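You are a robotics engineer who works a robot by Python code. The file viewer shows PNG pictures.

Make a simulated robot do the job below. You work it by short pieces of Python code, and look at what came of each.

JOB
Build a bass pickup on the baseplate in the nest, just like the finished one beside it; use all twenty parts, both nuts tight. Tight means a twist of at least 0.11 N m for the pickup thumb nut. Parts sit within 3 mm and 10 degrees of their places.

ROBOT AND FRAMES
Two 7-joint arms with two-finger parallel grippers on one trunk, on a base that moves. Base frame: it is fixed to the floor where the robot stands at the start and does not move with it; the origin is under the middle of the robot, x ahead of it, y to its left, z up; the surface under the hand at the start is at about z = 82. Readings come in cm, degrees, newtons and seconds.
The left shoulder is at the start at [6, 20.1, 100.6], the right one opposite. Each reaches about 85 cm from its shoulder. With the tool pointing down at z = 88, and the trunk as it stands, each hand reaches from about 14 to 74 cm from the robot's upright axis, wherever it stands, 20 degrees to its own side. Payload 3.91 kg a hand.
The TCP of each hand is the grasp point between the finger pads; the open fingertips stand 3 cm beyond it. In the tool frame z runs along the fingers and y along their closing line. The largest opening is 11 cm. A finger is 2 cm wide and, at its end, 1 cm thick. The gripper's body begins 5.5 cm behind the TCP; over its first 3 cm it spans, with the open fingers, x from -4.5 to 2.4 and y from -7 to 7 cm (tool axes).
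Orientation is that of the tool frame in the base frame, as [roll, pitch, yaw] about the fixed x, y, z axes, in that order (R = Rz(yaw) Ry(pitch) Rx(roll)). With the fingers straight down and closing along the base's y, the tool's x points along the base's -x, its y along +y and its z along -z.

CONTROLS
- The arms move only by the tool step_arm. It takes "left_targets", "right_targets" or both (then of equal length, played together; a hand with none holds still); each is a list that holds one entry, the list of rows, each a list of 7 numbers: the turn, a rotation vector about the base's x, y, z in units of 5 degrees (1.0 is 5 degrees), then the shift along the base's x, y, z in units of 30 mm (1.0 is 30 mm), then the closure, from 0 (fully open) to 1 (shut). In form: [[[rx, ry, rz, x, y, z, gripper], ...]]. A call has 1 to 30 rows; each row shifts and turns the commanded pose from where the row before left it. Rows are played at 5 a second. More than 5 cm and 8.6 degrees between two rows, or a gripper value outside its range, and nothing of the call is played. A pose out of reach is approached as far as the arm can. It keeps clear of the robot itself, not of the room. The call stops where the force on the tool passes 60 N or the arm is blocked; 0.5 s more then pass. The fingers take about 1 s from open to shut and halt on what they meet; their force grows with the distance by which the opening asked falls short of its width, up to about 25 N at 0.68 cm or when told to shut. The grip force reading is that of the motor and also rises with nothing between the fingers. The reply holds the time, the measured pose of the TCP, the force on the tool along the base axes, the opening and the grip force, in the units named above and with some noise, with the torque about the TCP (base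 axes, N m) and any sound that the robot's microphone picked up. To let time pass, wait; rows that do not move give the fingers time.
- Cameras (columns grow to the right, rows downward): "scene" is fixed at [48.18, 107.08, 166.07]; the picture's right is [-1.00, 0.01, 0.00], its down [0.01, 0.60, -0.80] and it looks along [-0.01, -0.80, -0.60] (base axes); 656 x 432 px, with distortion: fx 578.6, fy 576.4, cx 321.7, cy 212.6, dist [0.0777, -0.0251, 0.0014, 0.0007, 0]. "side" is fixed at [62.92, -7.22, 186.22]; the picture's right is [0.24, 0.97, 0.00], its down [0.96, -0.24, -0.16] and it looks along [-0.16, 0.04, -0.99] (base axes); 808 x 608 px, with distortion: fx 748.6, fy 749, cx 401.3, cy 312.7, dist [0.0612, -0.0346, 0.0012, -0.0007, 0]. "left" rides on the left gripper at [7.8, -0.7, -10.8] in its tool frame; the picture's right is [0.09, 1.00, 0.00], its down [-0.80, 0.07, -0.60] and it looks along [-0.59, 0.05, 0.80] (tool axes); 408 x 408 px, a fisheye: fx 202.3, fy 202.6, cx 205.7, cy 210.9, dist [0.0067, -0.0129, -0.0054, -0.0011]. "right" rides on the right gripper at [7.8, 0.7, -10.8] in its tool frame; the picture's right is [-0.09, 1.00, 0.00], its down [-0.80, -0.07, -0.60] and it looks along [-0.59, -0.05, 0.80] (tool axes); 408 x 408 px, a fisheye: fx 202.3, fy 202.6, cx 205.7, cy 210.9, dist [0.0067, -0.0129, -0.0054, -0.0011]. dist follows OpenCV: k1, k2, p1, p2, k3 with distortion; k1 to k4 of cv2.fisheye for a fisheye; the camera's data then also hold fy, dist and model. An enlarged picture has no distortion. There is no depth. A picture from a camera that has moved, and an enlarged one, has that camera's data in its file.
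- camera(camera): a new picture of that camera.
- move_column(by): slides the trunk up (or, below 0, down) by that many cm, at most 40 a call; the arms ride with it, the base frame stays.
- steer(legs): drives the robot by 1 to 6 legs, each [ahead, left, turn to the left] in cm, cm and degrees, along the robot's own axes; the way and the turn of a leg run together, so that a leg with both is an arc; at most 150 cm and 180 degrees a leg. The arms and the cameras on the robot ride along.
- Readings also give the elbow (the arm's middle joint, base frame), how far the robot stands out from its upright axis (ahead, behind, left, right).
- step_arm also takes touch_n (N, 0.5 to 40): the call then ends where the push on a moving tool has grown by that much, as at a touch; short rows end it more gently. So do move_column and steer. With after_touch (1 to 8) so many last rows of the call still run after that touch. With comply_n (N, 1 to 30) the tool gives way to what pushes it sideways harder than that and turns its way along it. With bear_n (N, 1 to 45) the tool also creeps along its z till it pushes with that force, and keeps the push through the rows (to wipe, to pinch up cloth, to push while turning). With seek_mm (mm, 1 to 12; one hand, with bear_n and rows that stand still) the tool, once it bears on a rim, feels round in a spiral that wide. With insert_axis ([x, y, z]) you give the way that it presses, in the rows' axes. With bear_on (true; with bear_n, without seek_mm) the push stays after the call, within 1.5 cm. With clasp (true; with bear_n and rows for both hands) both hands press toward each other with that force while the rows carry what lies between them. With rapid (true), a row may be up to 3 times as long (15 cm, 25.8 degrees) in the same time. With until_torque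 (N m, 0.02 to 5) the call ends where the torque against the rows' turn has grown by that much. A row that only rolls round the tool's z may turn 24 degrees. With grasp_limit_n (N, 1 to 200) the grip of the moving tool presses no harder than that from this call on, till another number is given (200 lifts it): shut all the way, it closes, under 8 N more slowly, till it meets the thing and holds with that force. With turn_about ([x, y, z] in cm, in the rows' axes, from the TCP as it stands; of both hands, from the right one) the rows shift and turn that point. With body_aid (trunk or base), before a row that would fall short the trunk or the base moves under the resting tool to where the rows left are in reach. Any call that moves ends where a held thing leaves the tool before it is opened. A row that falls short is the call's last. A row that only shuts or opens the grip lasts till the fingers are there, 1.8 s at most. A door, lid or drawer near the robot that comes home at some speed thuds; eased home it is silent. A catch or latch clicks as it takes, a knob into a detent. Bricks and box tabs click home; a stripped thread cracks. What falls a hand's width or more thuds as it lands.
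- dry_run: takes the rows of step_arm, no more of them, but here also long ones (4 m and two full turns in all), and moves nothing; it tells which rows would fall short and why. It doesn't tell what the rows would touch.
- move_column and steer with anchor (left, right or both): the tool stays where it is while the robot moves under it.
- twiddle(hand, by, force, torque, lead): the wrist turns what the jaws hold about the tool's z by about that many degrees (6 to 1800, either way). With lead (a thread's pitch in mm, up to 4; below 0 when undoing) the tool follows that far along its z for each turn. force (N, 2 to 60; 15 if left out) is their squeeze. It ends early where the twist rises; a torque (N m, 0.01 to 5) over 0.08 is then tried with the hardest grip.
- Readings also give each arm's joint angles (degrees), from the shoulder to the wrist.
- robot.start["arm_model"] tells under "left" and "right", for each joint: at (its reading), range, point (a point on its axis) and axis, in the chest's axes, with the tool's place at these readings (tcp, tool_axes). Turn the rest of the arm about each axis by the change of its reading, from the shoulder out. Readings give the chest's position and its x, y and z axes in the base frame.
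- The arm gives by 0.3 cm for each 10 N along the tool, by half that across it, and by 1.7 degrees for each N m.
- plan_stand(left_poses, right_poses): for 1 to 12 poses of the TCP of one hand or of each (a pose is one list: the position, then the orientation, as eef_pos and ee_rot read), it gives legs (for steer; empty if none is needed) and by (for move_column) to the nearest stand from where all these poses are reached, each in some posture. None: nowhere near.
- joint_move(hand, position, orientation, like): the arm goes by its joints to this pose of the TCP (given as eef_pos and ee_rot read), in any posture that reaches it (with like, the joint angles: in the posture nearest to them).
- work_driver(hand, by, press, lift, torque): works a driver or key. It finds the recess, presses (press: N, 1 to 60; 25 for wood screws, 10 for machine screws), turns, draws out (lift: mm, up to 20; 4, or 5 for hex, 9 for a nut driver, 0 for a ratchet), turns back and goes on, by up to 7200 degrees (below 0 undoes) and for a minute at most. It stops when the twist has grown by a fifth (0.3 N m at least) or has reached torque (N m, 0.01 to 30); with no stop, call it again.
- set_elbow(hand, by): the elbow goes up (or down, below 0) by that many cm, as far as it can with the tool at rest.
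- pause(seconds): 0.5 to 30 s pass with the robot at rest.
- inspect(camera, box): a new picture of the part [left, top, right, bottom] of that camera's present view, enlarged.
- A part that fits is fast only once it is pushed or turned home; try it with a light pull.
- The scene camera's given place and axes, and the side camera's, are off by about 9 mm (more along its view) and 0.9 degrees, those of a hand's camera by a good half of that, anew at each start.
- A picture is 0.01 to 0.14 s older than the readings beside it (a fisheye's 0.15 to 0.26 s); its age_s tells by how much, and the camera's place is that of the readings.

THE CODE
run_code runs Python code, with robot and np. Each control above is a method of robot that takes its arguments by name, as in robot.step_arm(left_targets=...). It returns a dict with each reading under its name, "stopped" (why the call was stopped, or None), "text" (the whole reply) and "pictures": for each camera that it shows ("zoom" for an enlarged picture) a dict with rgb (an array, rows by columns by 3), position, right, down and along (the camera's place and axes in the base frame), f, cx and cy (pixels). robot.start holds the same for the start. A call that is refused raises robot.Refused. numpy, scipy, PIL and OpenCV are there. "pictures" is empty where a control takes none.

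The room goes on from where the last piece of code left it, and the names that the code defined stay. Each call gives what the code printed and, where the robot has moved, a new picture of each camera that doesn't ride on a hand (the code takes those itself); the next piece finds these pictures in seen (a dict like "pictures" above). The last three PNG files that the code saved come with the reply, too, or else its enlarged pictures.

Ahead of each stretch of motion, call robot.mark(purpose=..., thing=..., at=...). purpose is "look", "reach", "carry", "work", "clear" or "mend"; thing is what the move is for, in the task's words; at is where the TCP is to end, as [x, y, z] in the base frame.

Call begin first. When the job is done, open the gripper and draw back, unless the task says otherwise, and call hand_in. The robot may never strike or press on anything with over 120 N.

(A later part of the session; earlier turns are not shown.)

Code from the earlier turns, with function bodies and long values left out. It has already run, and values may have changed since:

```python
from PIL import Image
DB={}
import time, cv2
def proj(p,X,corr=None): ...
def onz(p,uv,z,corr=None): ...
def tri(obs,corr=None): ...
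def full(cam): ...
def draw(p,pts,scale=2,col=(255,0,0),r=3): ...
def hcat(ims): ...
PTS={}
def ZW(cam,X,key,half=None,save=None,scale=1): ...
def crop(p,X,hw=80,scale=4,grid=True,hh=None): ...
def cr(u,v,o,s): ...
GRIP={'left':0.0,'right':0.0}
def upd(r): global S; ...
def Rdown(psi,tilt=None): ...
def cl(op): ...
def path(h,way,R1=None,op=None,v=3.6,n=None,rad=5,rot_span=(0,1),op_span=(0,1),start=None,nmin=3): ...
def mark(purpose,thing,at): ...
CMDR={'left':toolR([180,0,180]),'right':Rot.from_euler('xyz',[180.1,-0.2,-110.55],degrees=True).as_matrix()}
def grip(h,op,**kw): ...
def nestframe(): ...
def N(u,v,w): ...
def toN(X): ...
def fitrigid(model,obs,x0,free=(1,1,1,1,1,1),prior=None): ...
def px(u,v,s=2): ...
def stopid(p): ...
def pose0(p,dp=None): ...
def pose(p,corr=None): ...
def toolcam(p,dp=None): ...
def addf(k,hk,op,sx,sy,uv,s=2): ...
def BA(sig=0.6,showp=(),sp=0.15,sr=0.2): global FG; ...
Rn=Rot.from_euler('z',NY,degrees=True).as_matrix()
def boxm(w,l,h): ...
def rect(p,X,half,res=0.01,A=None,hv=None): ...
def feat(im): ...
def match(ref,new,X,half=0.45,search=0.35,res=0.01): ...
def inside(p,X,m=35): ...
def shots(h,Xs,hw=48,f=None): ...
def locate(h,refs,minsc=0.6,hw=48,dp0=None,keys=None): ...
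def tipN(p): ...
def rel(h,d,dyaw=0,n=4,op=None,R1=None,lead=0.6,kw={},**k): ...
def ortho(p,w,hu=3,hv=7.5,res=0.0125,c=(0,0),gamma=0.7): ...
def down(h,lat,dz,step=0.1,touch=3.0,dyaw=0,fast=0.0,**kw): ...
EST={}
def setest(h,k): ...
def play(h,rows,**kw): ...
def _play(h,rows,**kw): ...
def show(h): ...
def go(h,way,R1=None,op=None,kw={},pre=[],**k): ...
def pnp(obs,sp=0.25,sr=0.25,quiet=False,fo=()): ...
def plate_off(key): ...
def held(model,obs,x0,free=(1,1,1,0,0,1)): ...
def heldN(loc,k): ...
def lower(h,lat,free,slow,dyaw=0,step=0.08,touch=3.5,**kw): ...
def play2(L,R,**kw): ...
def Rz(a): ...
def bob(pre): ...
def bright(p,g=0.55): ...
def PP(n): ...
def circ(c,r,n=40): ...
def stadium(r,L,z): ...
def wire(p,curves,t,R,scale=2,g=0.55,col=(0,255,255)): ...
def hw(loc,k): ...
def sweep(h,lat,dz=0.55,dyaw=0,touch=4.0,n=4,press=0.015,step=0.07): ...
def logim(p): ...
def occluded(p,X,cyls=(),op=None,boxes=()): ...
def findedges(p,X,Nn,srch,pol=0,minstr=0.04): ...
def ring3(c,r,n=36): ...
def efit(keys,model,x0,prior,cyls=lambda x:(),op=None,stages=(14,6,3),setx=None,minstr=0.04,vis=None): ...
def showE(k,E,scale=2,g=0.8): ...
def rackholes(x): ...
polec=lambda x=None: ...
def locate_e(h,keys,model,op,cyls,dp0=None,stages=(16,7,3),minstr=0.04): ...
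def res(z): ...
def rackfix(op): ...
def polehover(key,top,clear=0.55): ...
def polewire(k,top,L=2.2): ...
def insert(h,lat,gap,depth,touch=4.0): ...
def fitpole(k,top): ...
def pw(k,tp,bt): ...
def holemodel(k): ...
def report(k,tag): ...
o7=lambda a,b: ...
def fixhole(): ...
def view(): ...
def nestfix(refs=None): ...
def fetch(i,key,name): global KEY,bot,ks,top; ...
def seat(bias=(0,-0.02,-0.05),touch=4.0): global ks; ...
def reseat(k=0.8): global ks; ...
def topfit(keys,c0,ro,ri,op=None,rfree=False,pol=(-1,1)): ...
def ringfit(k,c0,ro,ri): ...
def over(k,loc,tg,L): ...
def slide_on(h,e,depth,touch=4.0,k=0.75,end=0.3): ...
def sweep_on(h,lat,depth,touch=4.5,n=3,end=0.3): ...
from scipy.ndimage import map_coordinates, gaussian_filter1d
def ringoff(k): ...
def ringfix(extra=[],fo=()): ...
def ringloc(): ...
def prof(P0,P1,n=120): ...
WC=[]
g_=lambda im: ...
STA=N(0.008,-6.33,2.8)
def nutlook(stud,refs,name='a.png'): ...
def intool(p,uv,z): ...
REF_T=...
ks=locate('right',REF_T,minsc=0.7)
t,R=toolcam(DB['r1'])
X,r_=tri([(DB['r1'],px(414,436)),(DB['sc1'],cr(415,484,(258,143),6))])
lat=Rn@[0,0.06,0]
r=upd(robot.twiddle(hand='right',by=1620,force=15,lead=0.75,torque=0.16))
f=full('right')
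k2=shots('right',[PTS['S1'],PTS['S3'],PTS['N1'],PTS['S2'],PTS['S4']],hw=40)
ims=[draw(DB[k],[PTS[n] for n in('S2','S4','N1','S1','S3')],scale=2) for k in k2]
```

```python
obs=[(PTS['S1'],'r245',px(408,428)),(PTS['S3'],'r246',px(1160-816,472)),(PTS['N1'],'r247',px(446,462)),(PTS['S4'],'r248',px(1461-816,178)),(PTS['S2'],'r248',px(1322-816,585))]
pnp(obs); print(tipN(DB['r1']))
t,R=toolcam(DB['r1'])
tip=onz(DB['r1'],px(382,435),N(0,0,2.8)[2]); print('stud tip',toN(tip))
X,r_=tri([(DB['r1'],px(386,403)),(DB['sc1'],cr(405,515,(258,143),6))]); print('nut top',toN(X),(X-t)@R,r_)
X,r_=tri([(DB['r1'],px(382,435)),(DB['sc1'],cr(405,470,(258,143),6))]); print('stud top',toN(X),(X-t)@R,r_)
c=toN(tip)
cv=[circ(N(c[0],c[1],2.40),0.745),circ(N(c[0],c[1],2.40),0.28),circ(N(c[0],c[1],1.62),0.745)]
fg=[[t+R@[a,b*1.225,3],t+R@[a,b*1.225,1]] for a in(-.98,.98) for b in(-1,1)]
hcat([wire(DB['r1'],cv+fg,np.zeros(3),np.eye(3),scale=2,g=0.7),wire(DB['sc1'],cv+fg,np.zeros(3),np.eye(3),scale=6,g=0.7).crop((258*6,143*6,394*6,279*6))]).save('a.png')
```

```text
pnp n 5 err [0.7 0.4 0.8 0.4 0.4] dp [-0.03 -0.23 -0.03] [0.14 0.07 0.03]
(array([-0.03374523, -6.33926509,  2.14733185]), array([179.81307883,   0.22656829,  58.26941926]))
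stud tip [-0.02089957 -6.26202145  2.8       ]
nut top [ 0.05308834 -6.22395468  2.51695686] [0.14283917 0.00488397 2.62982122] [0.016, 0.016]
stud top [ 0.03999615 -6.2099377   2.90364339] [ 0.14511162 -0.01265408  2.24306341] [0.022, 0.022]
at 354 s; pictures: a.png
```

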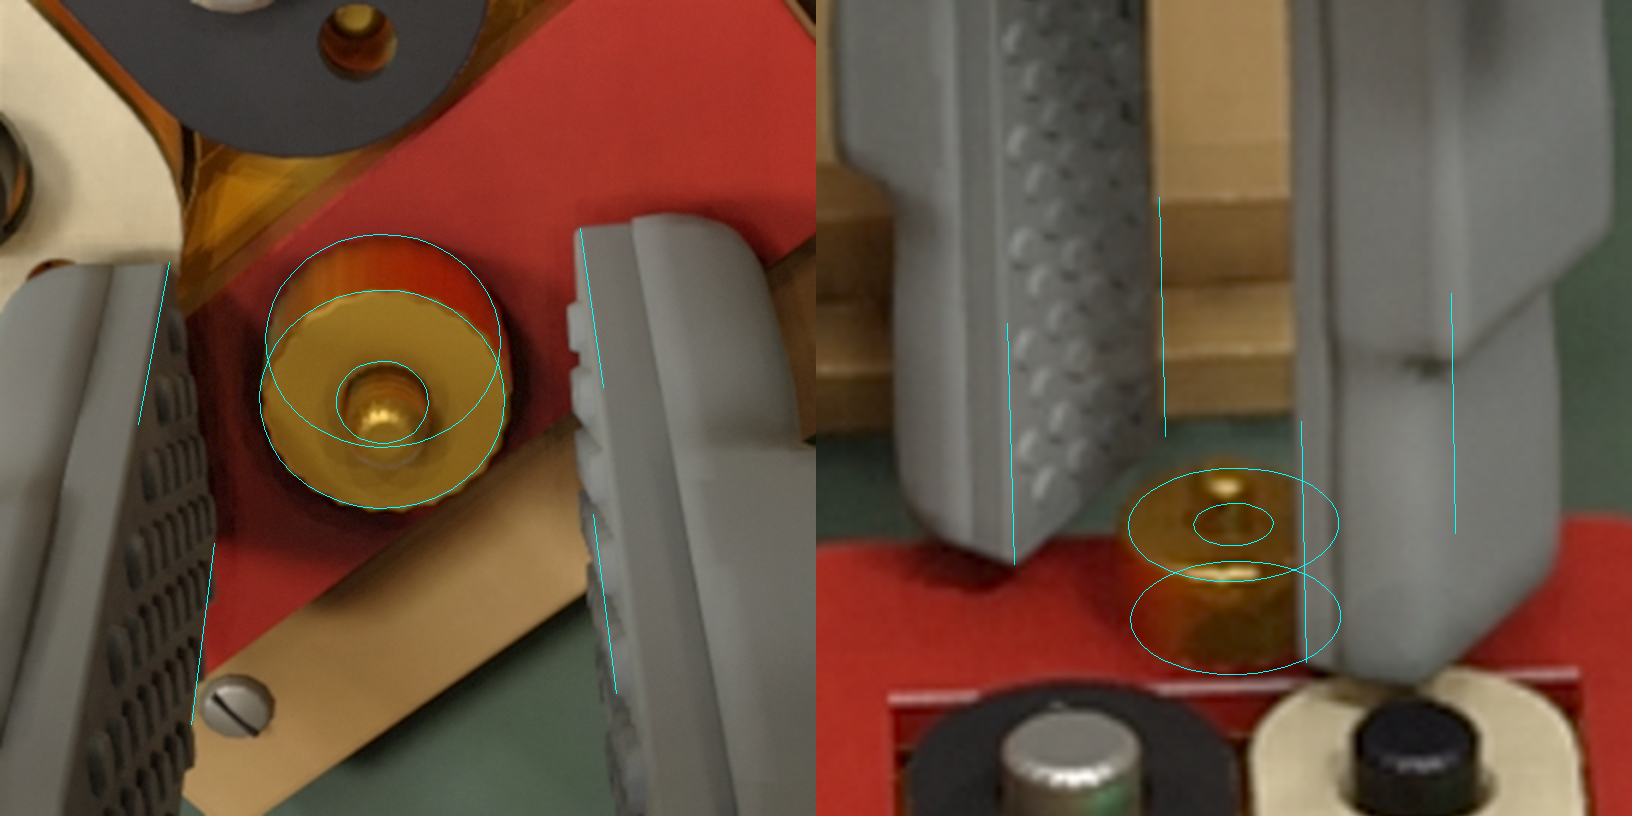

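```python
setest('right','r1'); CMDR['right']=Rdown(58.2); GRIP['right']=cl(2.28)
d=R@[0.06,0,0]; d[2]=-0.22
mark('work','thumb nut',EST['right']+d)
r=play('right',[[0,0,0,*(d/3/2),GRIP['right']]]*2,touch_n=4)
r=grip('right',0)
def tq(n=6):
    T_=[];F_=[]
    for i in range(n):
        q=robot.camera(camera='scene')
        if 'right_ft_torque' in q: T_.append(q['right_ft_torque']); F_.append(q['right_contact_force'])
    return np.array(T_),np.array(F_)
print(tq(3))
print(r['text'])
ks=locate('right',[(o[0],o[1],0.4) for o in obs[:4]]); print(tipN(DB[ks[0]]))
ZW('right',tip,'g0'); ZW('scene',STA,'sc1')
hcat([draw(DB['g0'],[],scale=2),crop(DB['sc1'],STA+[0,0,0.5],68,6)]).save('a.png')
```

```text
right t 354.3 pos [52.18, -18.16, 88.43] rot [179.9, 0.0, 58.2] F [-0.4, 0.1, 0.4] Tq [-0.02, -0.01, 0.0] open 2.28 gf 0.1 |  []
right t 355.6 pos [52.08, -18.11, 88.39] rot [-180.0, 0.0, 58.2] F [0.16, 0.8, 0.29] Tq [0.07, 0.02, -0.01] open 1.38 gf 25.0 |  []
(array([], dtype=float64), array([], dtype=float64))
time: 355.6
left_eef_pos: [38.15, 25.13, 99.05]
left_ee_rot: [-179.8, 0.0, 119.9]
left_contact_force: [-0.6, 0.0, -0.4]
left_mean force: [-0.1, -0.21, 0.02]
left_ft_torque: [0.04, -0.01, 0.02]
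left_opening: 7.59
left_grip_force: 0.1
left_joint angles: [-1.0, 7.2, 2.5, 109.6, -22.2, 66.2, -47.0]
left_elbow: [10.15, 31.55, 132.33]
right_eef_pos: [52.08, -18.11, 88.39]
right_ee_rot: [-180.0, 0.0, 58.2]
right_contact_force: [0.6, 2.2, 0.9]
right_mean force: [0.16, 0.8, 0.29]
right_ft_torque: [0.07, 0.02, -0.01]
right_opening: 1.38
right_grip_force: 25.0
right_joint angles: [-33.3, 47.0, -43.3, 88.2, 12.4, 54.6, 115.0]
right_elbow: [26.82, -15.45, 127.17]
right joints allow a turn about the tool's z of: [90.0, -330.0]
trunk travel left (down, up): [-45.1, 13.9]
robot x, y, heading: [0.06, -0.29, -0.2]
stands out: [59.2, 28.7, 38.3, 29.7]
chest position: [0.23, 0.14, 100.73]
chest axes: [[1.0, 0.0001, -0.0019], [-0.0001, 1.0, -0.0006], [0.0019, 0.0006, 1.0]]
pnp n 3 err [0.2 0.2 0.1] dp [-0.02 -0.1  -0.14] [ 0.08  0.13 -0.01]
scores [0.29, 0.98, 0.95, 0.99]
(array([ 0.07112178, -6.18900573,  2.01075995]), array([179.97425771,   0.22081209,  58.21203902]))
crop origin 258 143 scale 6
at 356 s; pictures: scene, side, a.png
```

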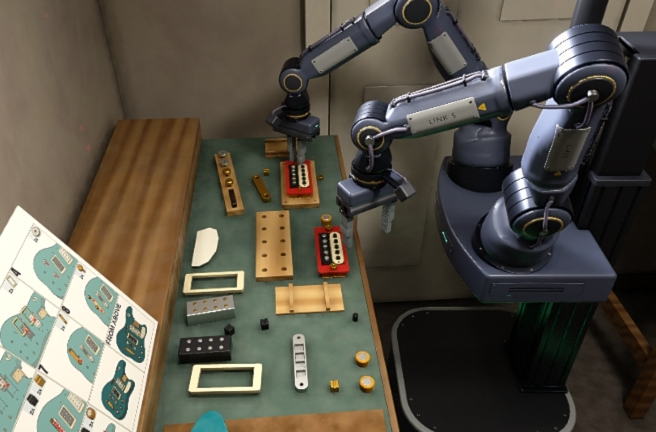

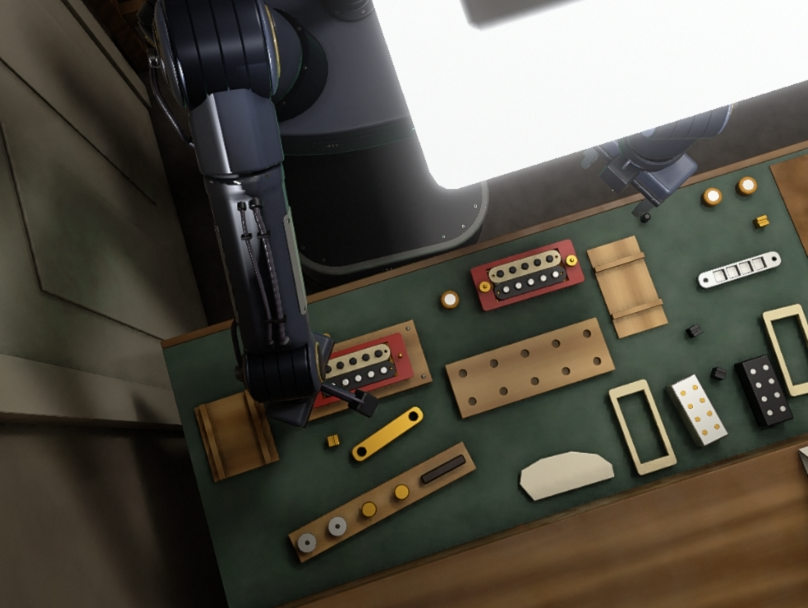

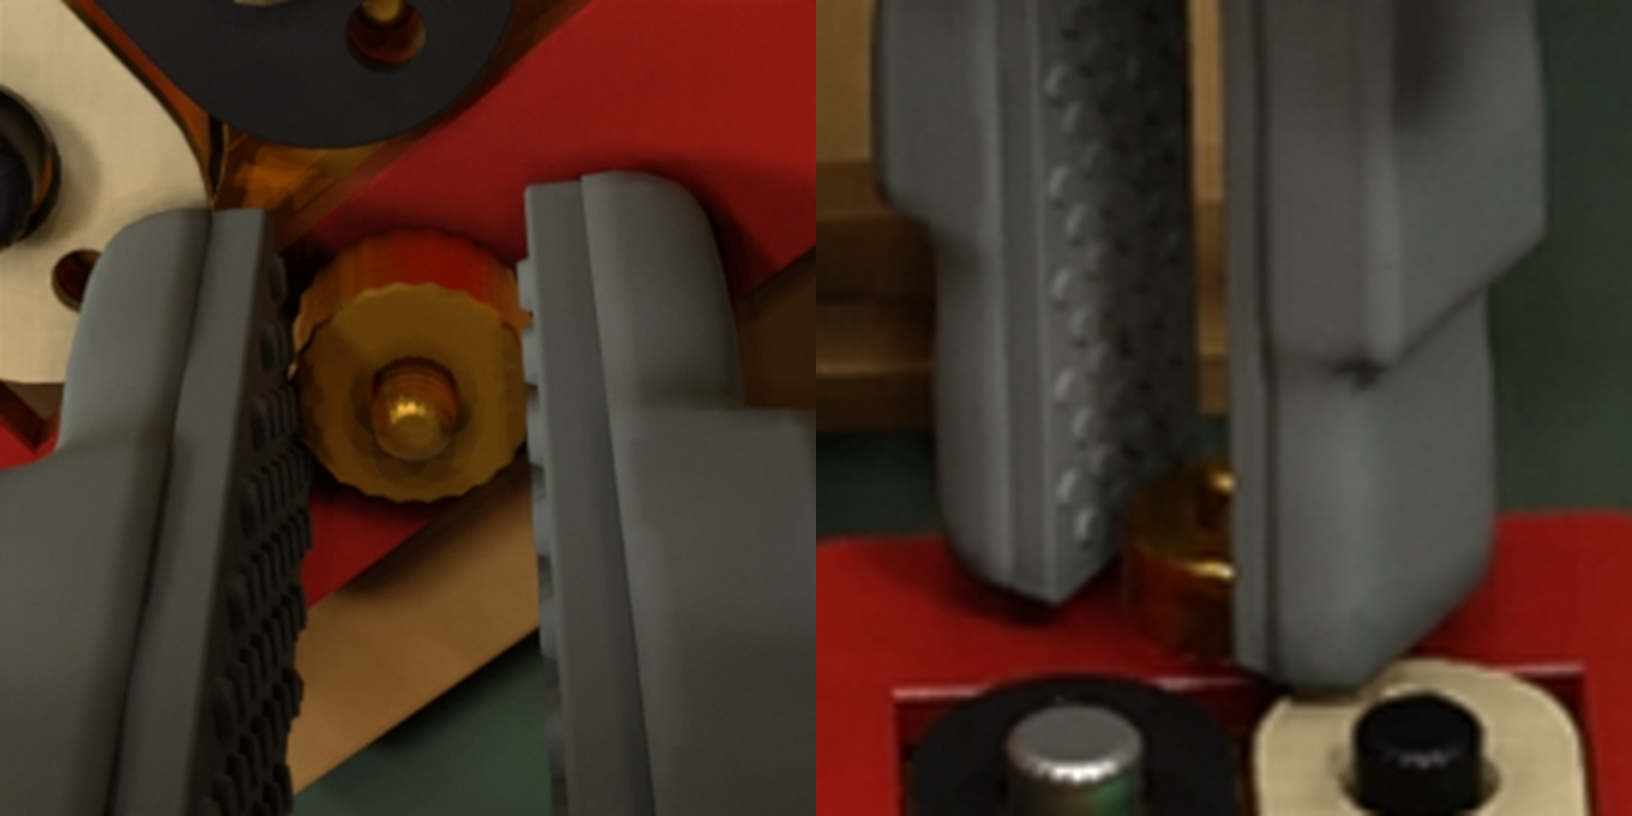

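```python
rows=[[0,0,-2/5,0,0,0,1.0]]*12
r=play('right',rows,until_torque=0.16); print(r['stopped'])
T_=[r['right_ft_torque']]
for i in range(3):
    q=upd(robot.pause(seconds=0.5)); T_.append(q['right_ft_torque'])
print(np.array(T_),q['right_mean force'],q['right_ee_rot'],[k for k in q if 'torq' in k])
ZW('right',tip,'g1'); ZW('scene',STA,'sc1')
hcat([bright(DB['g0'],0.7) and draw(bright(DB['g0'],0.7),[],scale=2),draw(bright(DB['g1'],0.7),[],scale=2)]).save('a.png')
```

```text
right t 359.1 pos [51.97, -18.3, 88.37] rot [179.9, -0.3, 34.9] F [-1.0, 1.1, 0.7] Tq [0.03, 0.04, 0.09] open 1.39 gf 24.9 |  []
None
[[0.03 0.04 0.09]
 [0.06 0.04 0.04]
 [0.06 0.07 0.06]
 [0.08 0.06 0.04]] [-1.8, 1.89, 0.17] [-180.0, -0.4, 34.6] ['left_ft_torque', 'right_ft_torque']
at 361 s; pictures: scene, side, a.png
```

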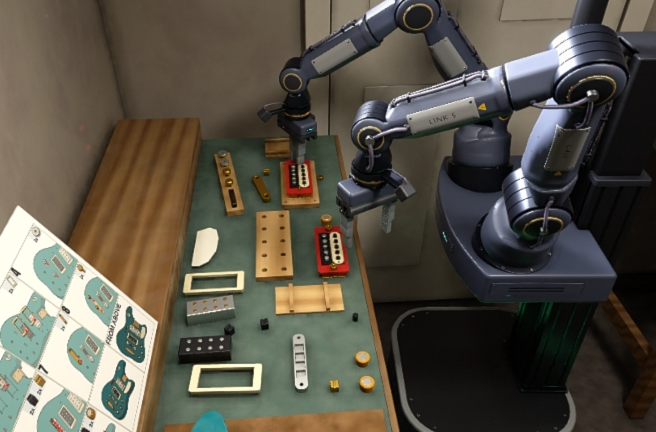

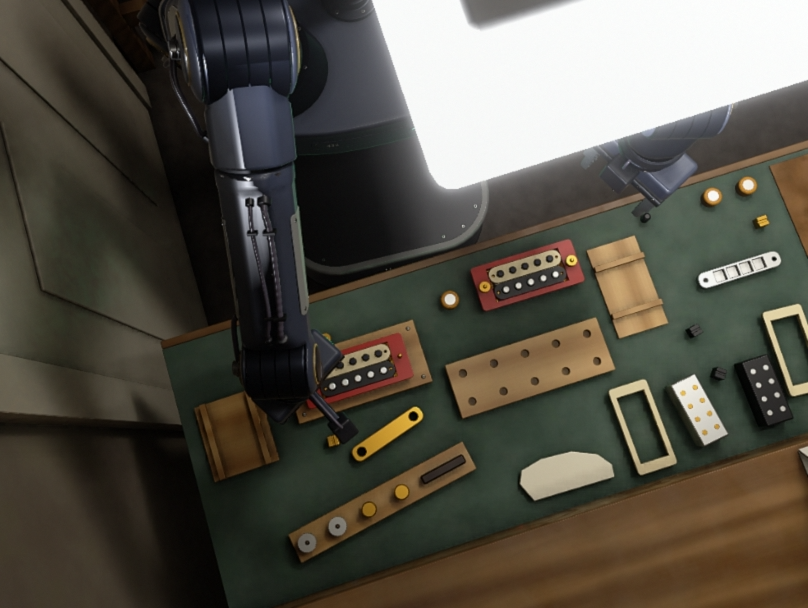

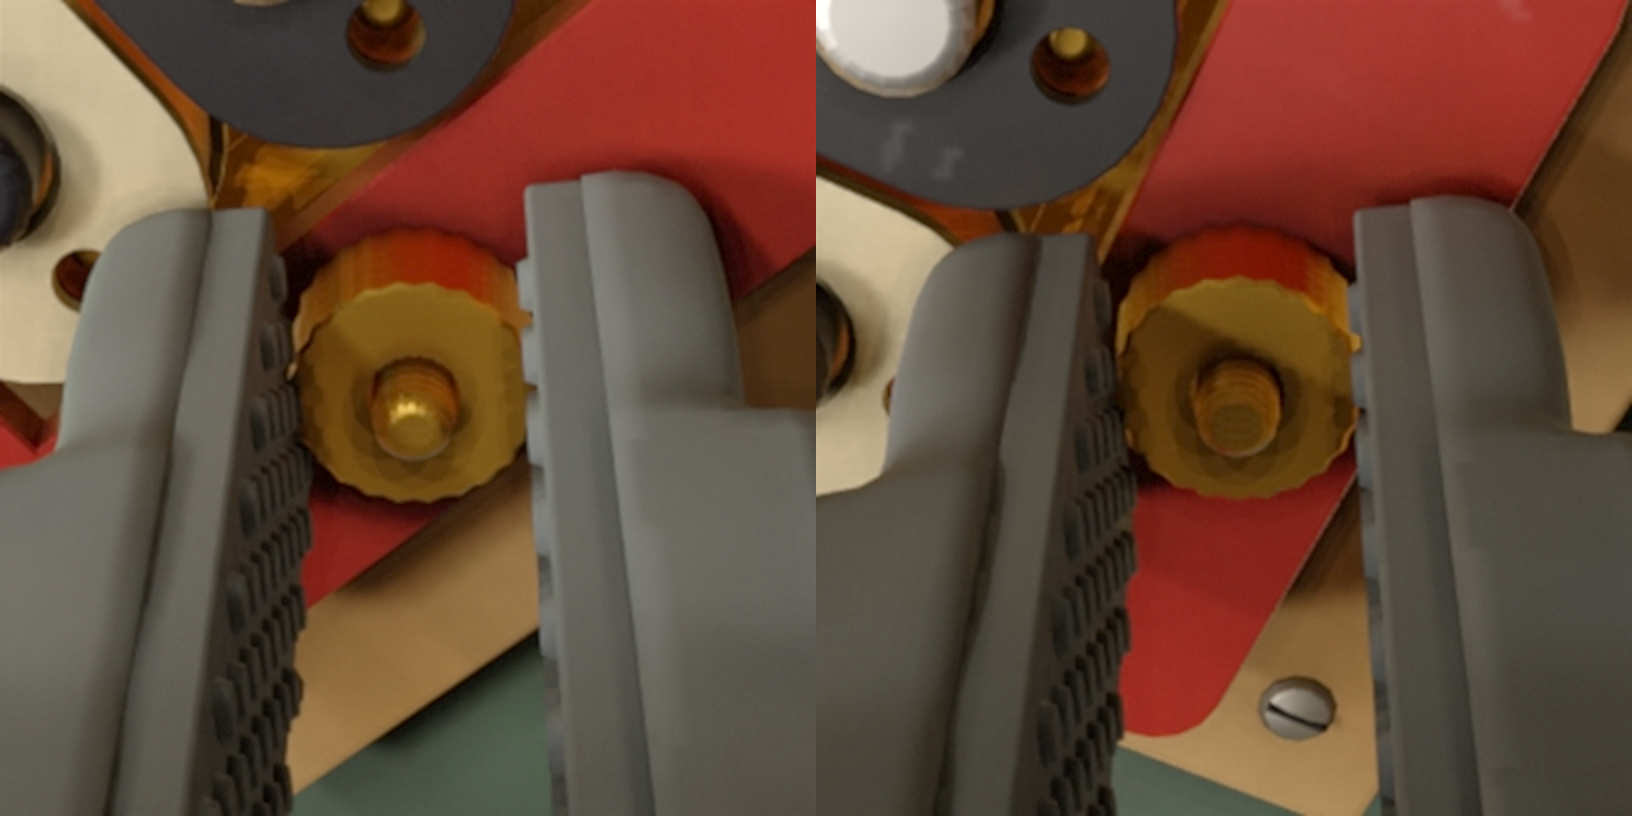

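```python
def knurl(key,uvc,w=2.42,show_=False):
    p=DB[key]; c=onz(p,uvc,N(0,0,w)[2]); g=p['rgb'].astype(float)
    th=np.radians(np.arange(0,360,0.5)); rs=np.arange(0.60,0.90,0.005)
    Pp=c+np.stack([np.outer(rs,np.cos(th)),np.outer(rs,np.sin(th)),np.zeros((len(rs),len(th)))],-1)
    uv=proj(p,Pp.reshape(-1,3)).reshape(len(rs),len(th),2).astype(np.float32)
    im=cv2.remap(g.astype(np.float32),uv[...,0],uv[...,1],cv2.INTER_CUBIC)
    return np.clip(255*(np.clip(im,0,255)/255)**0.6,0,255).astype(np.uint8)
ks=locate('right',[(o[0],o[1],0.4) for o in obs[:4]]); print(tipN(DB[ks[0]]))
ims=[knurl('r1',px(386,403)),knurl('g0',px(415,395)),knurl('g1',px(1238-816,392))]
Image.fromarray(np.vstack(ims)).resize((720*2,len(ims)*60*4),Image.BICUBIC).save('a.png')
for k,uv in (('r1',(386,403)),('g0',(415,395)),('g1',(422,392))):
    t,R=toolcam(DB[k]); X=onz(DB[k],px(*uv),N(0,0,2.42)[2]); print(k,toN(X).round(3),((X-t)@R).round(3),tipN(DB[k]))
crop(DB['sc1'],STA+[0,0,0.5],68,6).save('b.png')
```

```text
pnp n 4 err [0.  0.1 0.1 0.1] dp [ 0.01 -0.05 -0.08] [0.03 0.03 0.12]
scores [0.85, 0.94, 0.93, 0.97]
(array([-0.05631929, -6.38719559,  2.00839309]), array([ 1.79995421e+02, -5.82832469e-02,  3.45865846e+01]))
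r1 [ 2.000e-03 -6.269e+00  2.420e+00] [ 0.077 -0.01   2.727] (array([-0.03374523, -6.33926509,  2.14733185]), array([179.81307883,   0.22656829,  58.26941926]))
g0 [-5.000e-03 -6.294e+00  2.420e+00] [-1.320e-01 -1.000e-03  2.591e+00] (array([ 0.07112178, -6.18900573,  2.01075995]), array([179.97425771,   0.22081209,  58.21203902]))
g1 [-0.01  -6.349  2.42 ] [ 0.06  -0.01   2.588] (array([-0.05631929, -6.38719559,  2.00839309]), array([ 1.79995421e+02, -5.82832469e-02,  3.45865846e+01]))
crop origin 258 143 scale 6
at 361 s; pictures: a.png, b.png
```

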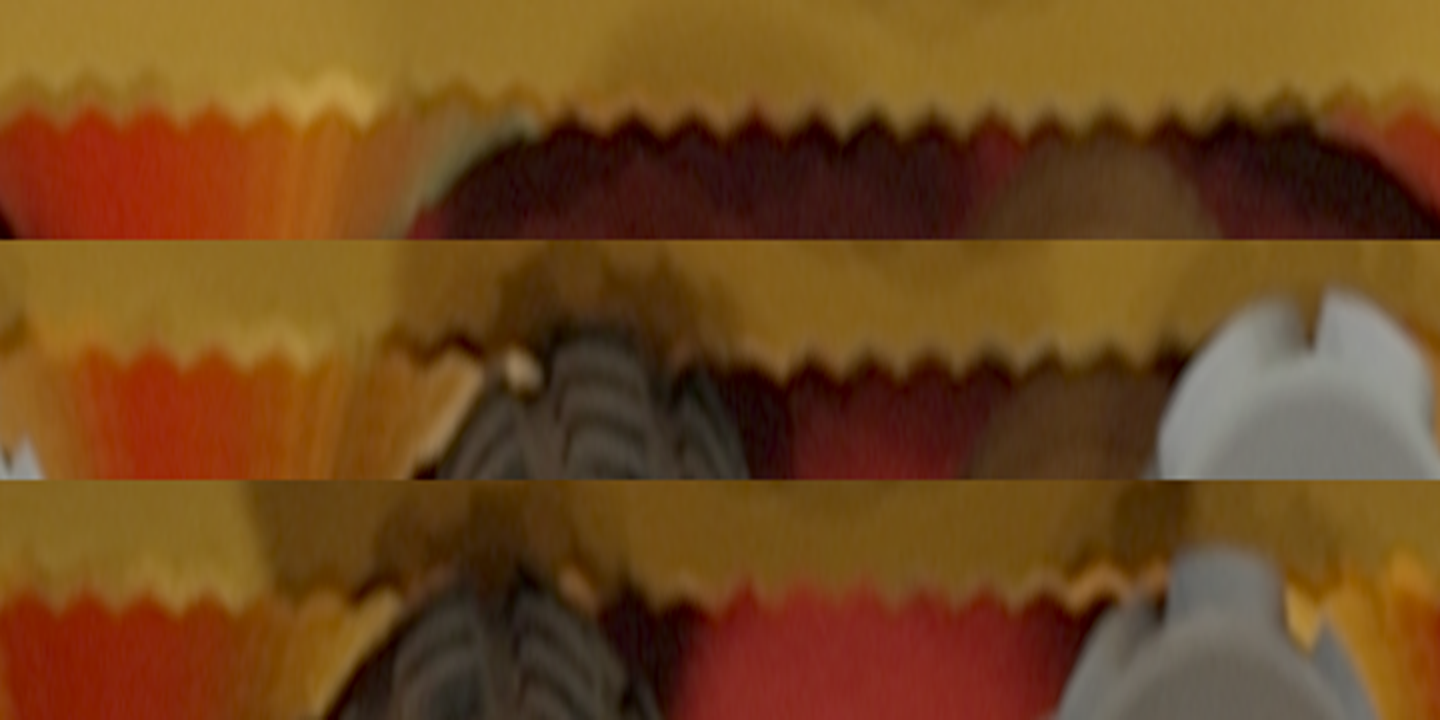

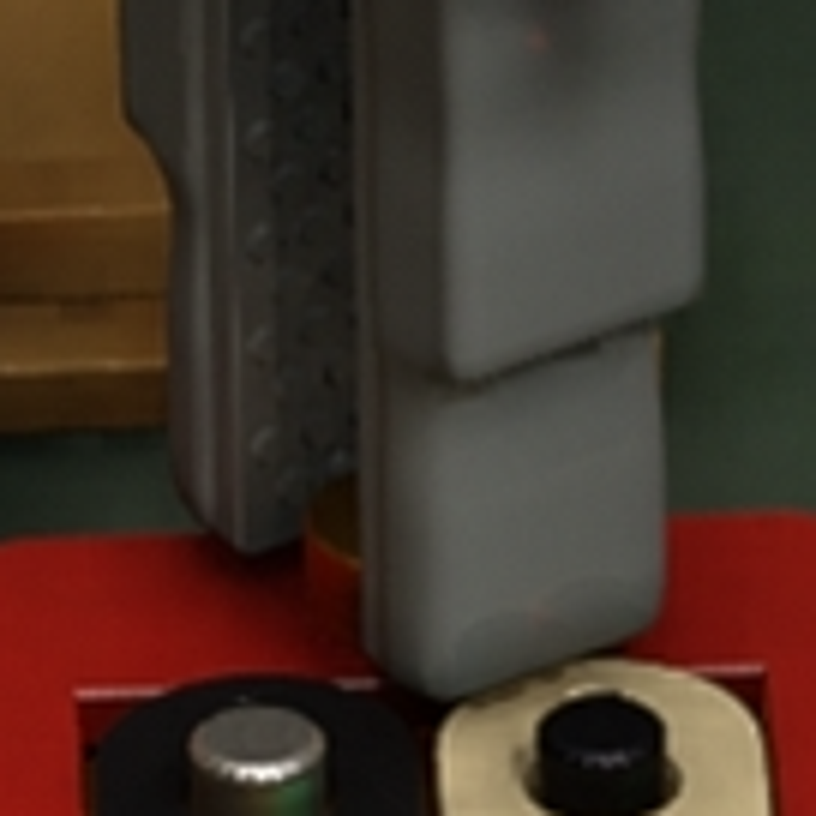

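```python
T_=[]
for i in range(5):
    q=upd(robot.pause(seconds=0.5)); T_.append(q['right_ft_torque'])
T_=np.array(T_); print(T_[:,2],T_.mean(0),q['right_mean force'],q['right_ee_rot'])
base=T_[:,2].mean()
ut=max(0.02,0.135-base); print('until',ut)
r=play('right',[[0,0,-2.5/5,0,0,0,1.0]]*4,until_torque=float(ut)); print(r['stopped']); print(r['right_ft_torque'])
ZW('right',tip,'g2'); ks=locate('right',[(o[0],o[1],0.4) for o in obs[:4]]); print(tipN(DB[ks[0]]))
draw(bright(DB['g2'],0.7),[],scale=2).save('a.png')
```

```text
[0.   0.01 0.03 0.03 0.  ] [0.058 0.052 0.014] [-1.7, 2.01, 0.27] [-180.0, -0.4, 34.5]
until 0.12100000000000001
right t 364.6 pos [51.98, -18.3, 88.36] rot [-179.9, 0.0, 24.9] F [-3.8, 2.5, 0.3] Tq [0.02, 0.03, 0.08] open 1.38 gf 25.6 |  []
None
[0.02, 0.03, 0.08]
pnp n 3 err [0.1 0.2 0.6] dp [ 0.22 -0.08  2.06] [-0.08  0.21 -0.04]
scores [0.5, 0.92, 0.92, 0.94]
(array([-0.08572475, -6.42421927,  1.95289367]), array([-179.59213459,    0.27377379,   26.96937499]))
at 365 s; pictures: scene, side, a.png
```

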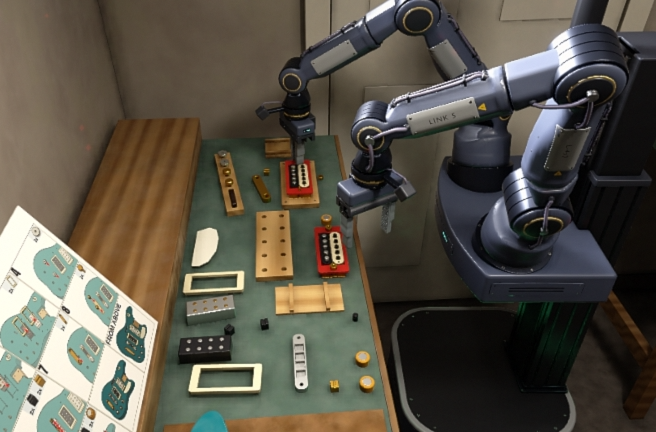

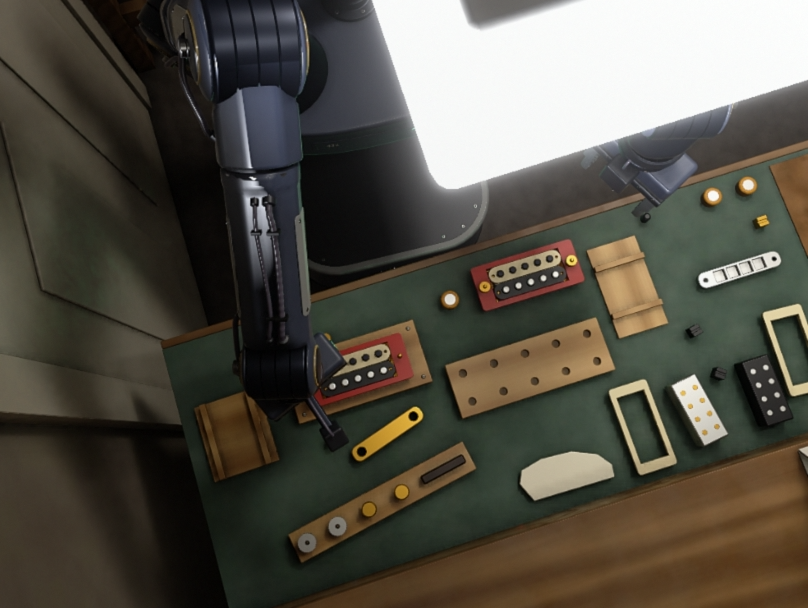

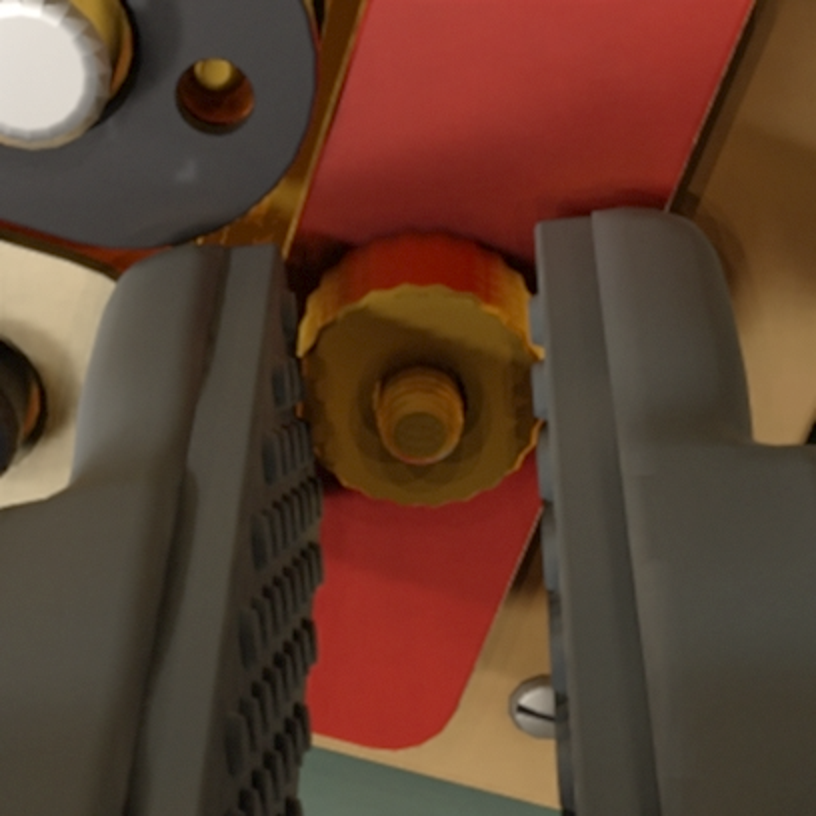

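```python
r=upd(robot.pause(seconds=0.5)); print(r['right_ft_torque'],r['right_ee_rot'])
ZW('right',tip,'g3'); ks=locate('right',[(o[0],o[1],0.4) for o in obs[1:4]]); print(tipN(DB[ks[0]]))
draw(bright(DB['g3'],0.7),[],scale=2).save('b.png')
ims=[knurl('g0',px(415,395)),knurl('g1',px(1238-816,392)),knurl('g2',px(421,399)),knurl('g3',px(421,399))]
Image.fromarray(np.vstack(ims)).resize((720*2,len(ims)*60*4),Image.BICUBIC).save('a.png')
```

```text
[0.02, 0.07, 0.06] [-179.8, -0.1, 24.2]
pnp n 3 err [0.2 0.2 0.3] dp [ 0.01 -0.06  0.07] [ 0.07 -0.05  0.05]
scores [0.91, 0.92, 0.94]
(array([-0.0760304 , -6.38365412,  1.99318477]), array([-1.79809855e+02,  1.04669570e-01,  2.42949316e+01]))
at 365 s; pictures: scene, side, b.png, a.png
```

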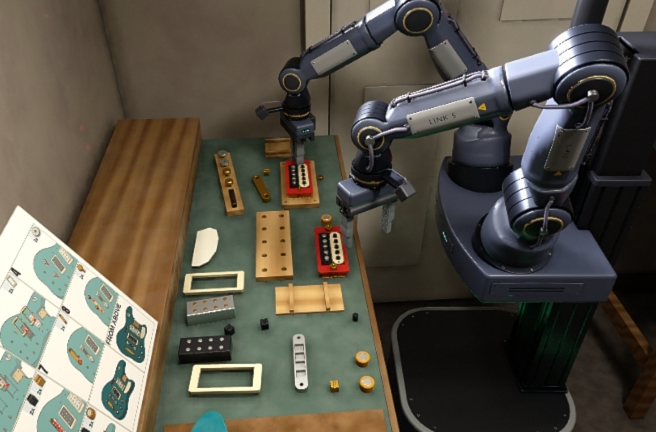

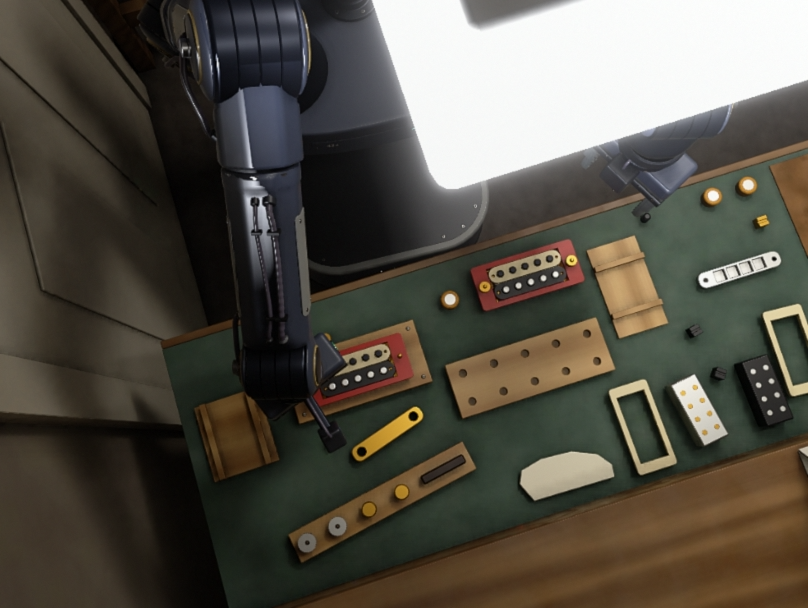

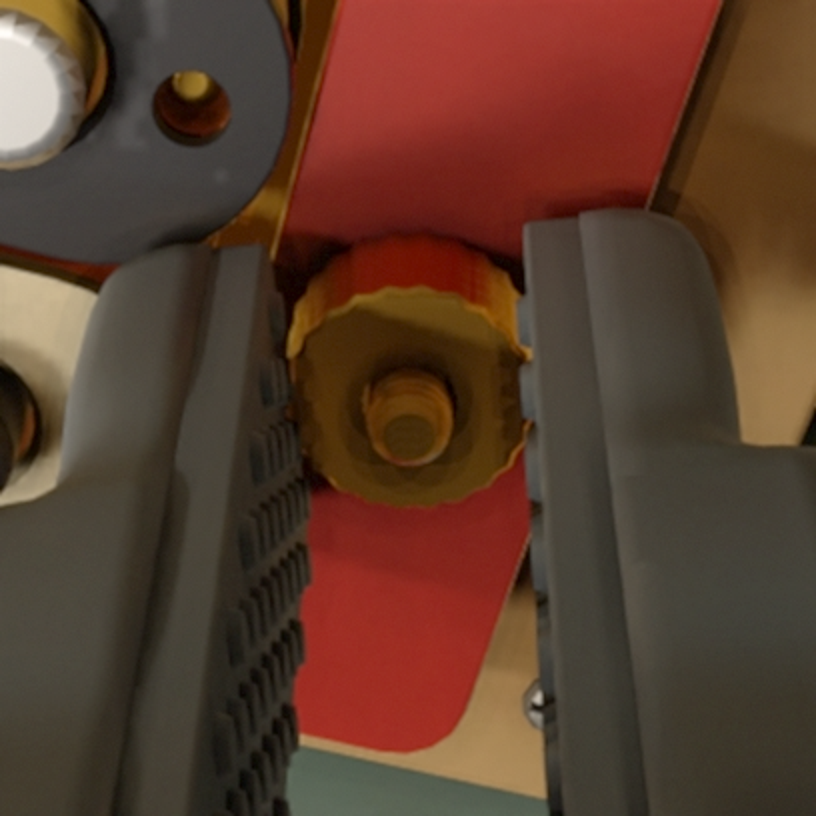

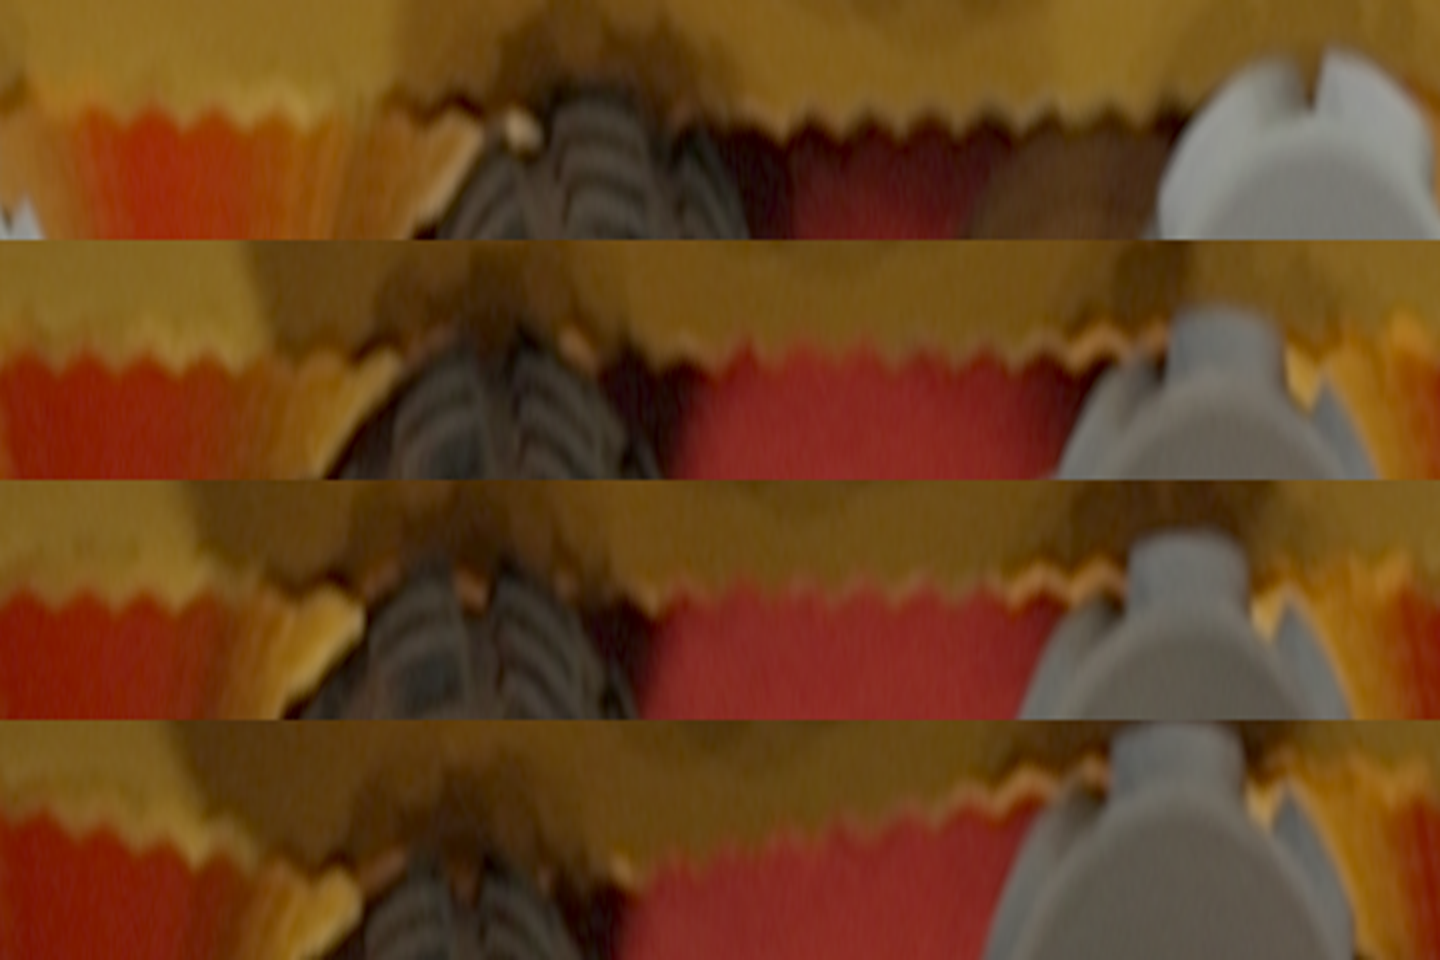

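```python
def phase(key,uvc,w=2.42):
    """angle of the knurl (mod 15 deg, world, counter-clockwise) from the far rim of the nut"""
    p=DB[key]; g=p['rgb'].astype(np.float32); t,R=toolcam(p); c=onz(p,uvc,N(0,0,w)[2])
    a0=np.degrees(np.arctan2(-R[1,0],-R[0,0])); out=[]
    for aa,hw in ((a0,38),(a0+180,30)):
        th=np.radians(aa+np.arange(-hw,hw,0.25)); rs=np.arange(0.62,0.86,0.004)
        Pp=c+np.stack([np.outer(rs,np.cos(th)),np.outer(rs,np.sin(th)),np.zeros((len(rs),len(th)))],-1)
        uv=proj(p,Pp.reshape(-1,3)).reshape(len(rs),len(th),2).astype(np.float32)
        im=cv2.remap(g,uv[...,0],uv[...,1],cv2.INTER_CUBIC); s=(im[...,1]/(im.sum(2)+20)).sum(0); s=s-gaussian_filter1d(s,40)
        z=(s*np.hanning(len(s))*np.exp(24j*th)).sum(); out.append(round(np.degrees(np.angle(z))/24%15,1))
    return out
for k,uv in (('r1',(386,403)),('g0',(415,395)),('g1',(422,392)),('g2',(421,399)),('g3',(409,401))): print(k,phase(k,px(*uv)))
q=upd(robot.pause(seconds=2)); print(q['right_ft_torque'])
r=play('right',[[0,0,-10/5,0,0,0,1.0]],until_torque=0.11); print(r['stopped']); print(r['right_ft_torque'])
q=upd(robot.pause(seconds=0.5)); print(q['right_ft_torque'],q['right_ee_rot'])
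ZW('right',tip,'g4'); ks=locate('right',[(o[0],o[1],0.4) for o in obs[1:4]]); print(tipN(DB[ks[0]]))
def nutc(key,w=2.42,c0=None):
    """pixel of the nut's middle, from the stud's tip height and the outline"""
    p=DB[key]; t,R=toolcam(p); return proj(p,t+R@c0)
t,R=toolcam(DB['g3']); c0=(onz(DB['g3'],px(409,401),N(0,0,2.42)[2])-t)@R
print(phase('g4',nutc('g4',c0=c0)),nutc('g4',c0=c0)*2)
draw(bright(DB['g4'],0.7),[],scale=2).save('a.png')
```

```text
r1 [np.float64(0.5), np.float64(0.7)]
g0 [np.float64(14.7), np.float64(1.5)]
g1 [np.float64(13.4), np.float64(14.2)]
g2 [np.float64(13.4), np.float64(13.7)]
g3 [np.float64(13.7), np.float64(13.2)]
[0.02, 0.03, 0.05]
right t 367.7 pos [52.0, -18.28, 88.36] rot [179.8, -0.2, 14.2] F [-1.5, 1.2, 0.3] Tq [0.07, 0.03, 0.06] open 1.38 gf 24.8 |  []
None
[0.07, 0.03, 0.06]
[0.03, 0.06, 0.06] [179.9, 0.0, 14.1]
pnp n 2 err [0. 0.] dp [ 0.01 -0.   -0.01] [ 0.03 -0.01  0.08]
scores [0.88, 0, 0.88]
(array([-0.02593163, -6.37030414,  2.01852757]), array([179.92053278,   0.34165601,  14.31996256]))
[np.float64(13.1), np.float64(13.3)] [420.7 376.1]
at 368 s; pictures: scene, side, a.png
```

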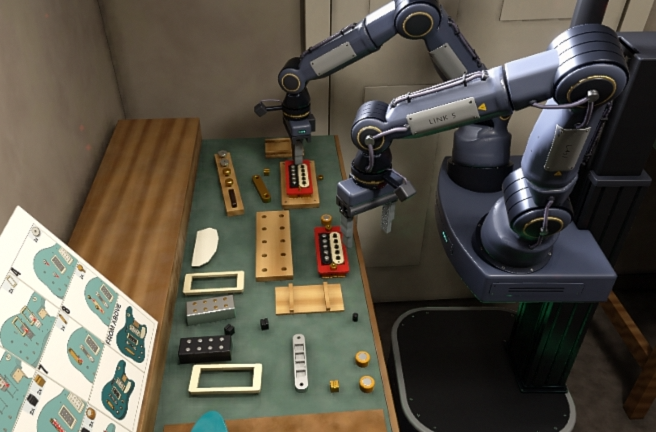

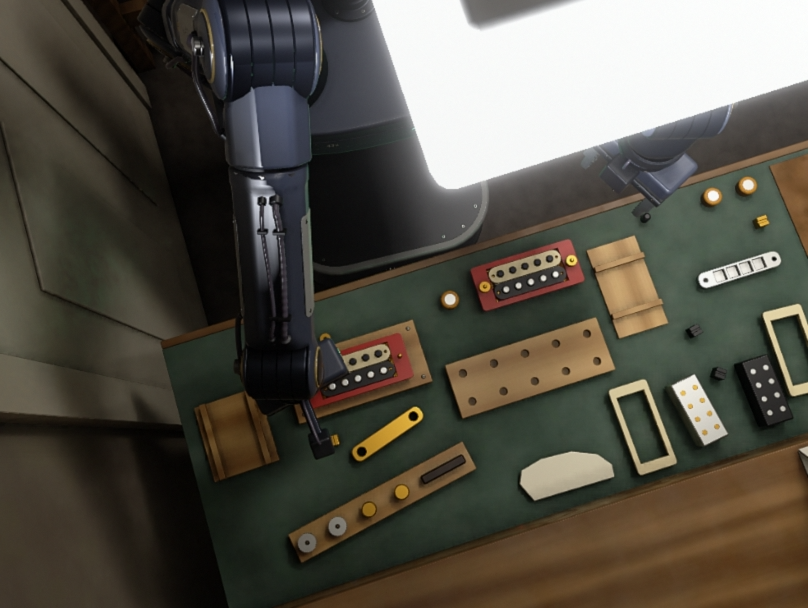

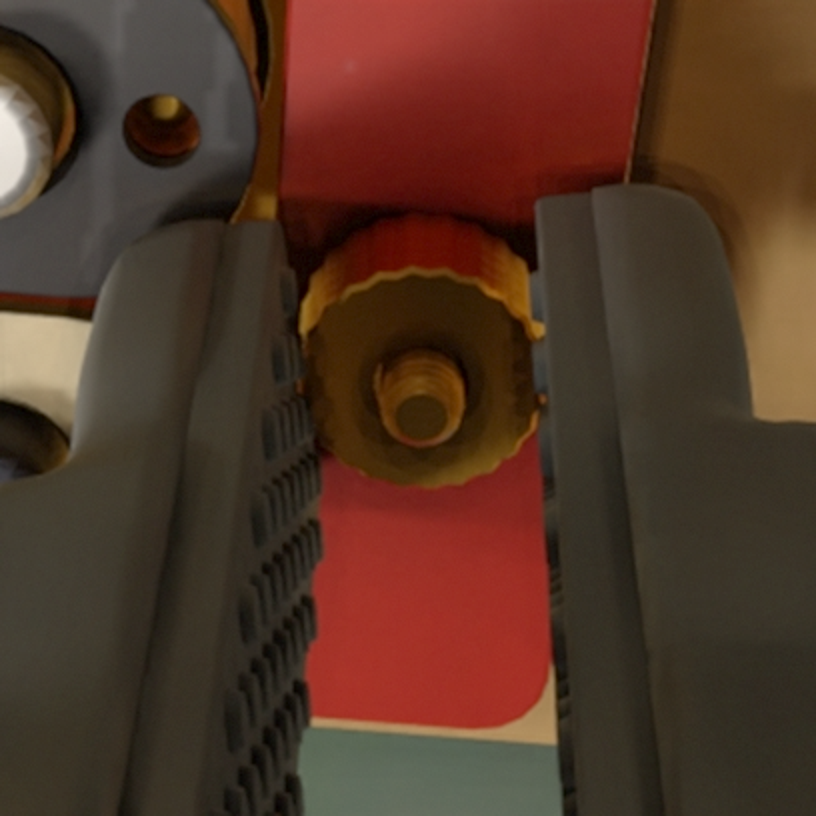

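```python
setest('right',ks[0]); CMDR['right']=Rdown(14.2)
mark('work','thumb nut',EST['right']+[0,0,0.45])
grip('right',2.2)
n=6; rows=[]
for i in range(n):
    rows.append([0,0,116/n/5,0,0,(0.75/3/2 if i<2 else 0),cl(2.2) if i<3 else cl(1.0)])
print(robot.dry_run(right_targets=[rows])['text'][-200:]) if False else None
rows=path('right',[EST['right']+[0,0,0.72]],Rdown(130),start=(EST['right'],CMDR['right']))
m=len(rows)
for i,w in enumerate(rows):
    w[5]=0.72/3/3 if i<3 else 0; w[3]=w[4]=0; w[6]=cl(2.2) if i<6 else cl(1.0)
rows+=[[0,0,0,0,0,0,cl(1.0)]]
r=play('right',rows)
f=full('right'); pose0(f)
k2=shots('right',[PTS['S1'],PTS['S3'],PTS['N1'],PTS['S4'],PTS['TP']],hw=40,f=f)
ZW('right',tip,'h0'); ZW('scene',STA,'sc1')
hcat([draw(bright(DB['h0'],0.7),[],scale=2),crop(DB['sc1'],STA+[0,0,0.5],68,6)]).save('a.png')
ims=[draw(DB[k],[PTS[n] for n in('S2','S4','N1','S1','S3','TP')],scale=2) for k in k2]
print(k2); hcat(ims[:2]).save('b.png'); hcat(ims[2:4]).save('c.png')
```

```text
right t 369.6 pos [52.16, -18.27, 88.37] rot [179.9, 0.1, 14.1] F [-0.73, 0.64, -0.31] Tq [-0.03, 0.02, 0.01] open 2.18 gf 0.1 |  []
right t 373.5 pos [52.1, -18.2, 88.95] rot [-179.9, -0.5, 130.1] F [0.1, 0.2, -0.3] Tq [0.04, 0.0, 0.02] open 0.96 gf 0.0 |  []
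crop origin 258 143 scale 6
['r267', 'r268', 'r269', 'r270', 'r271']
at 374 s; pictures: scene, side, a.png, b.png, c.png
```

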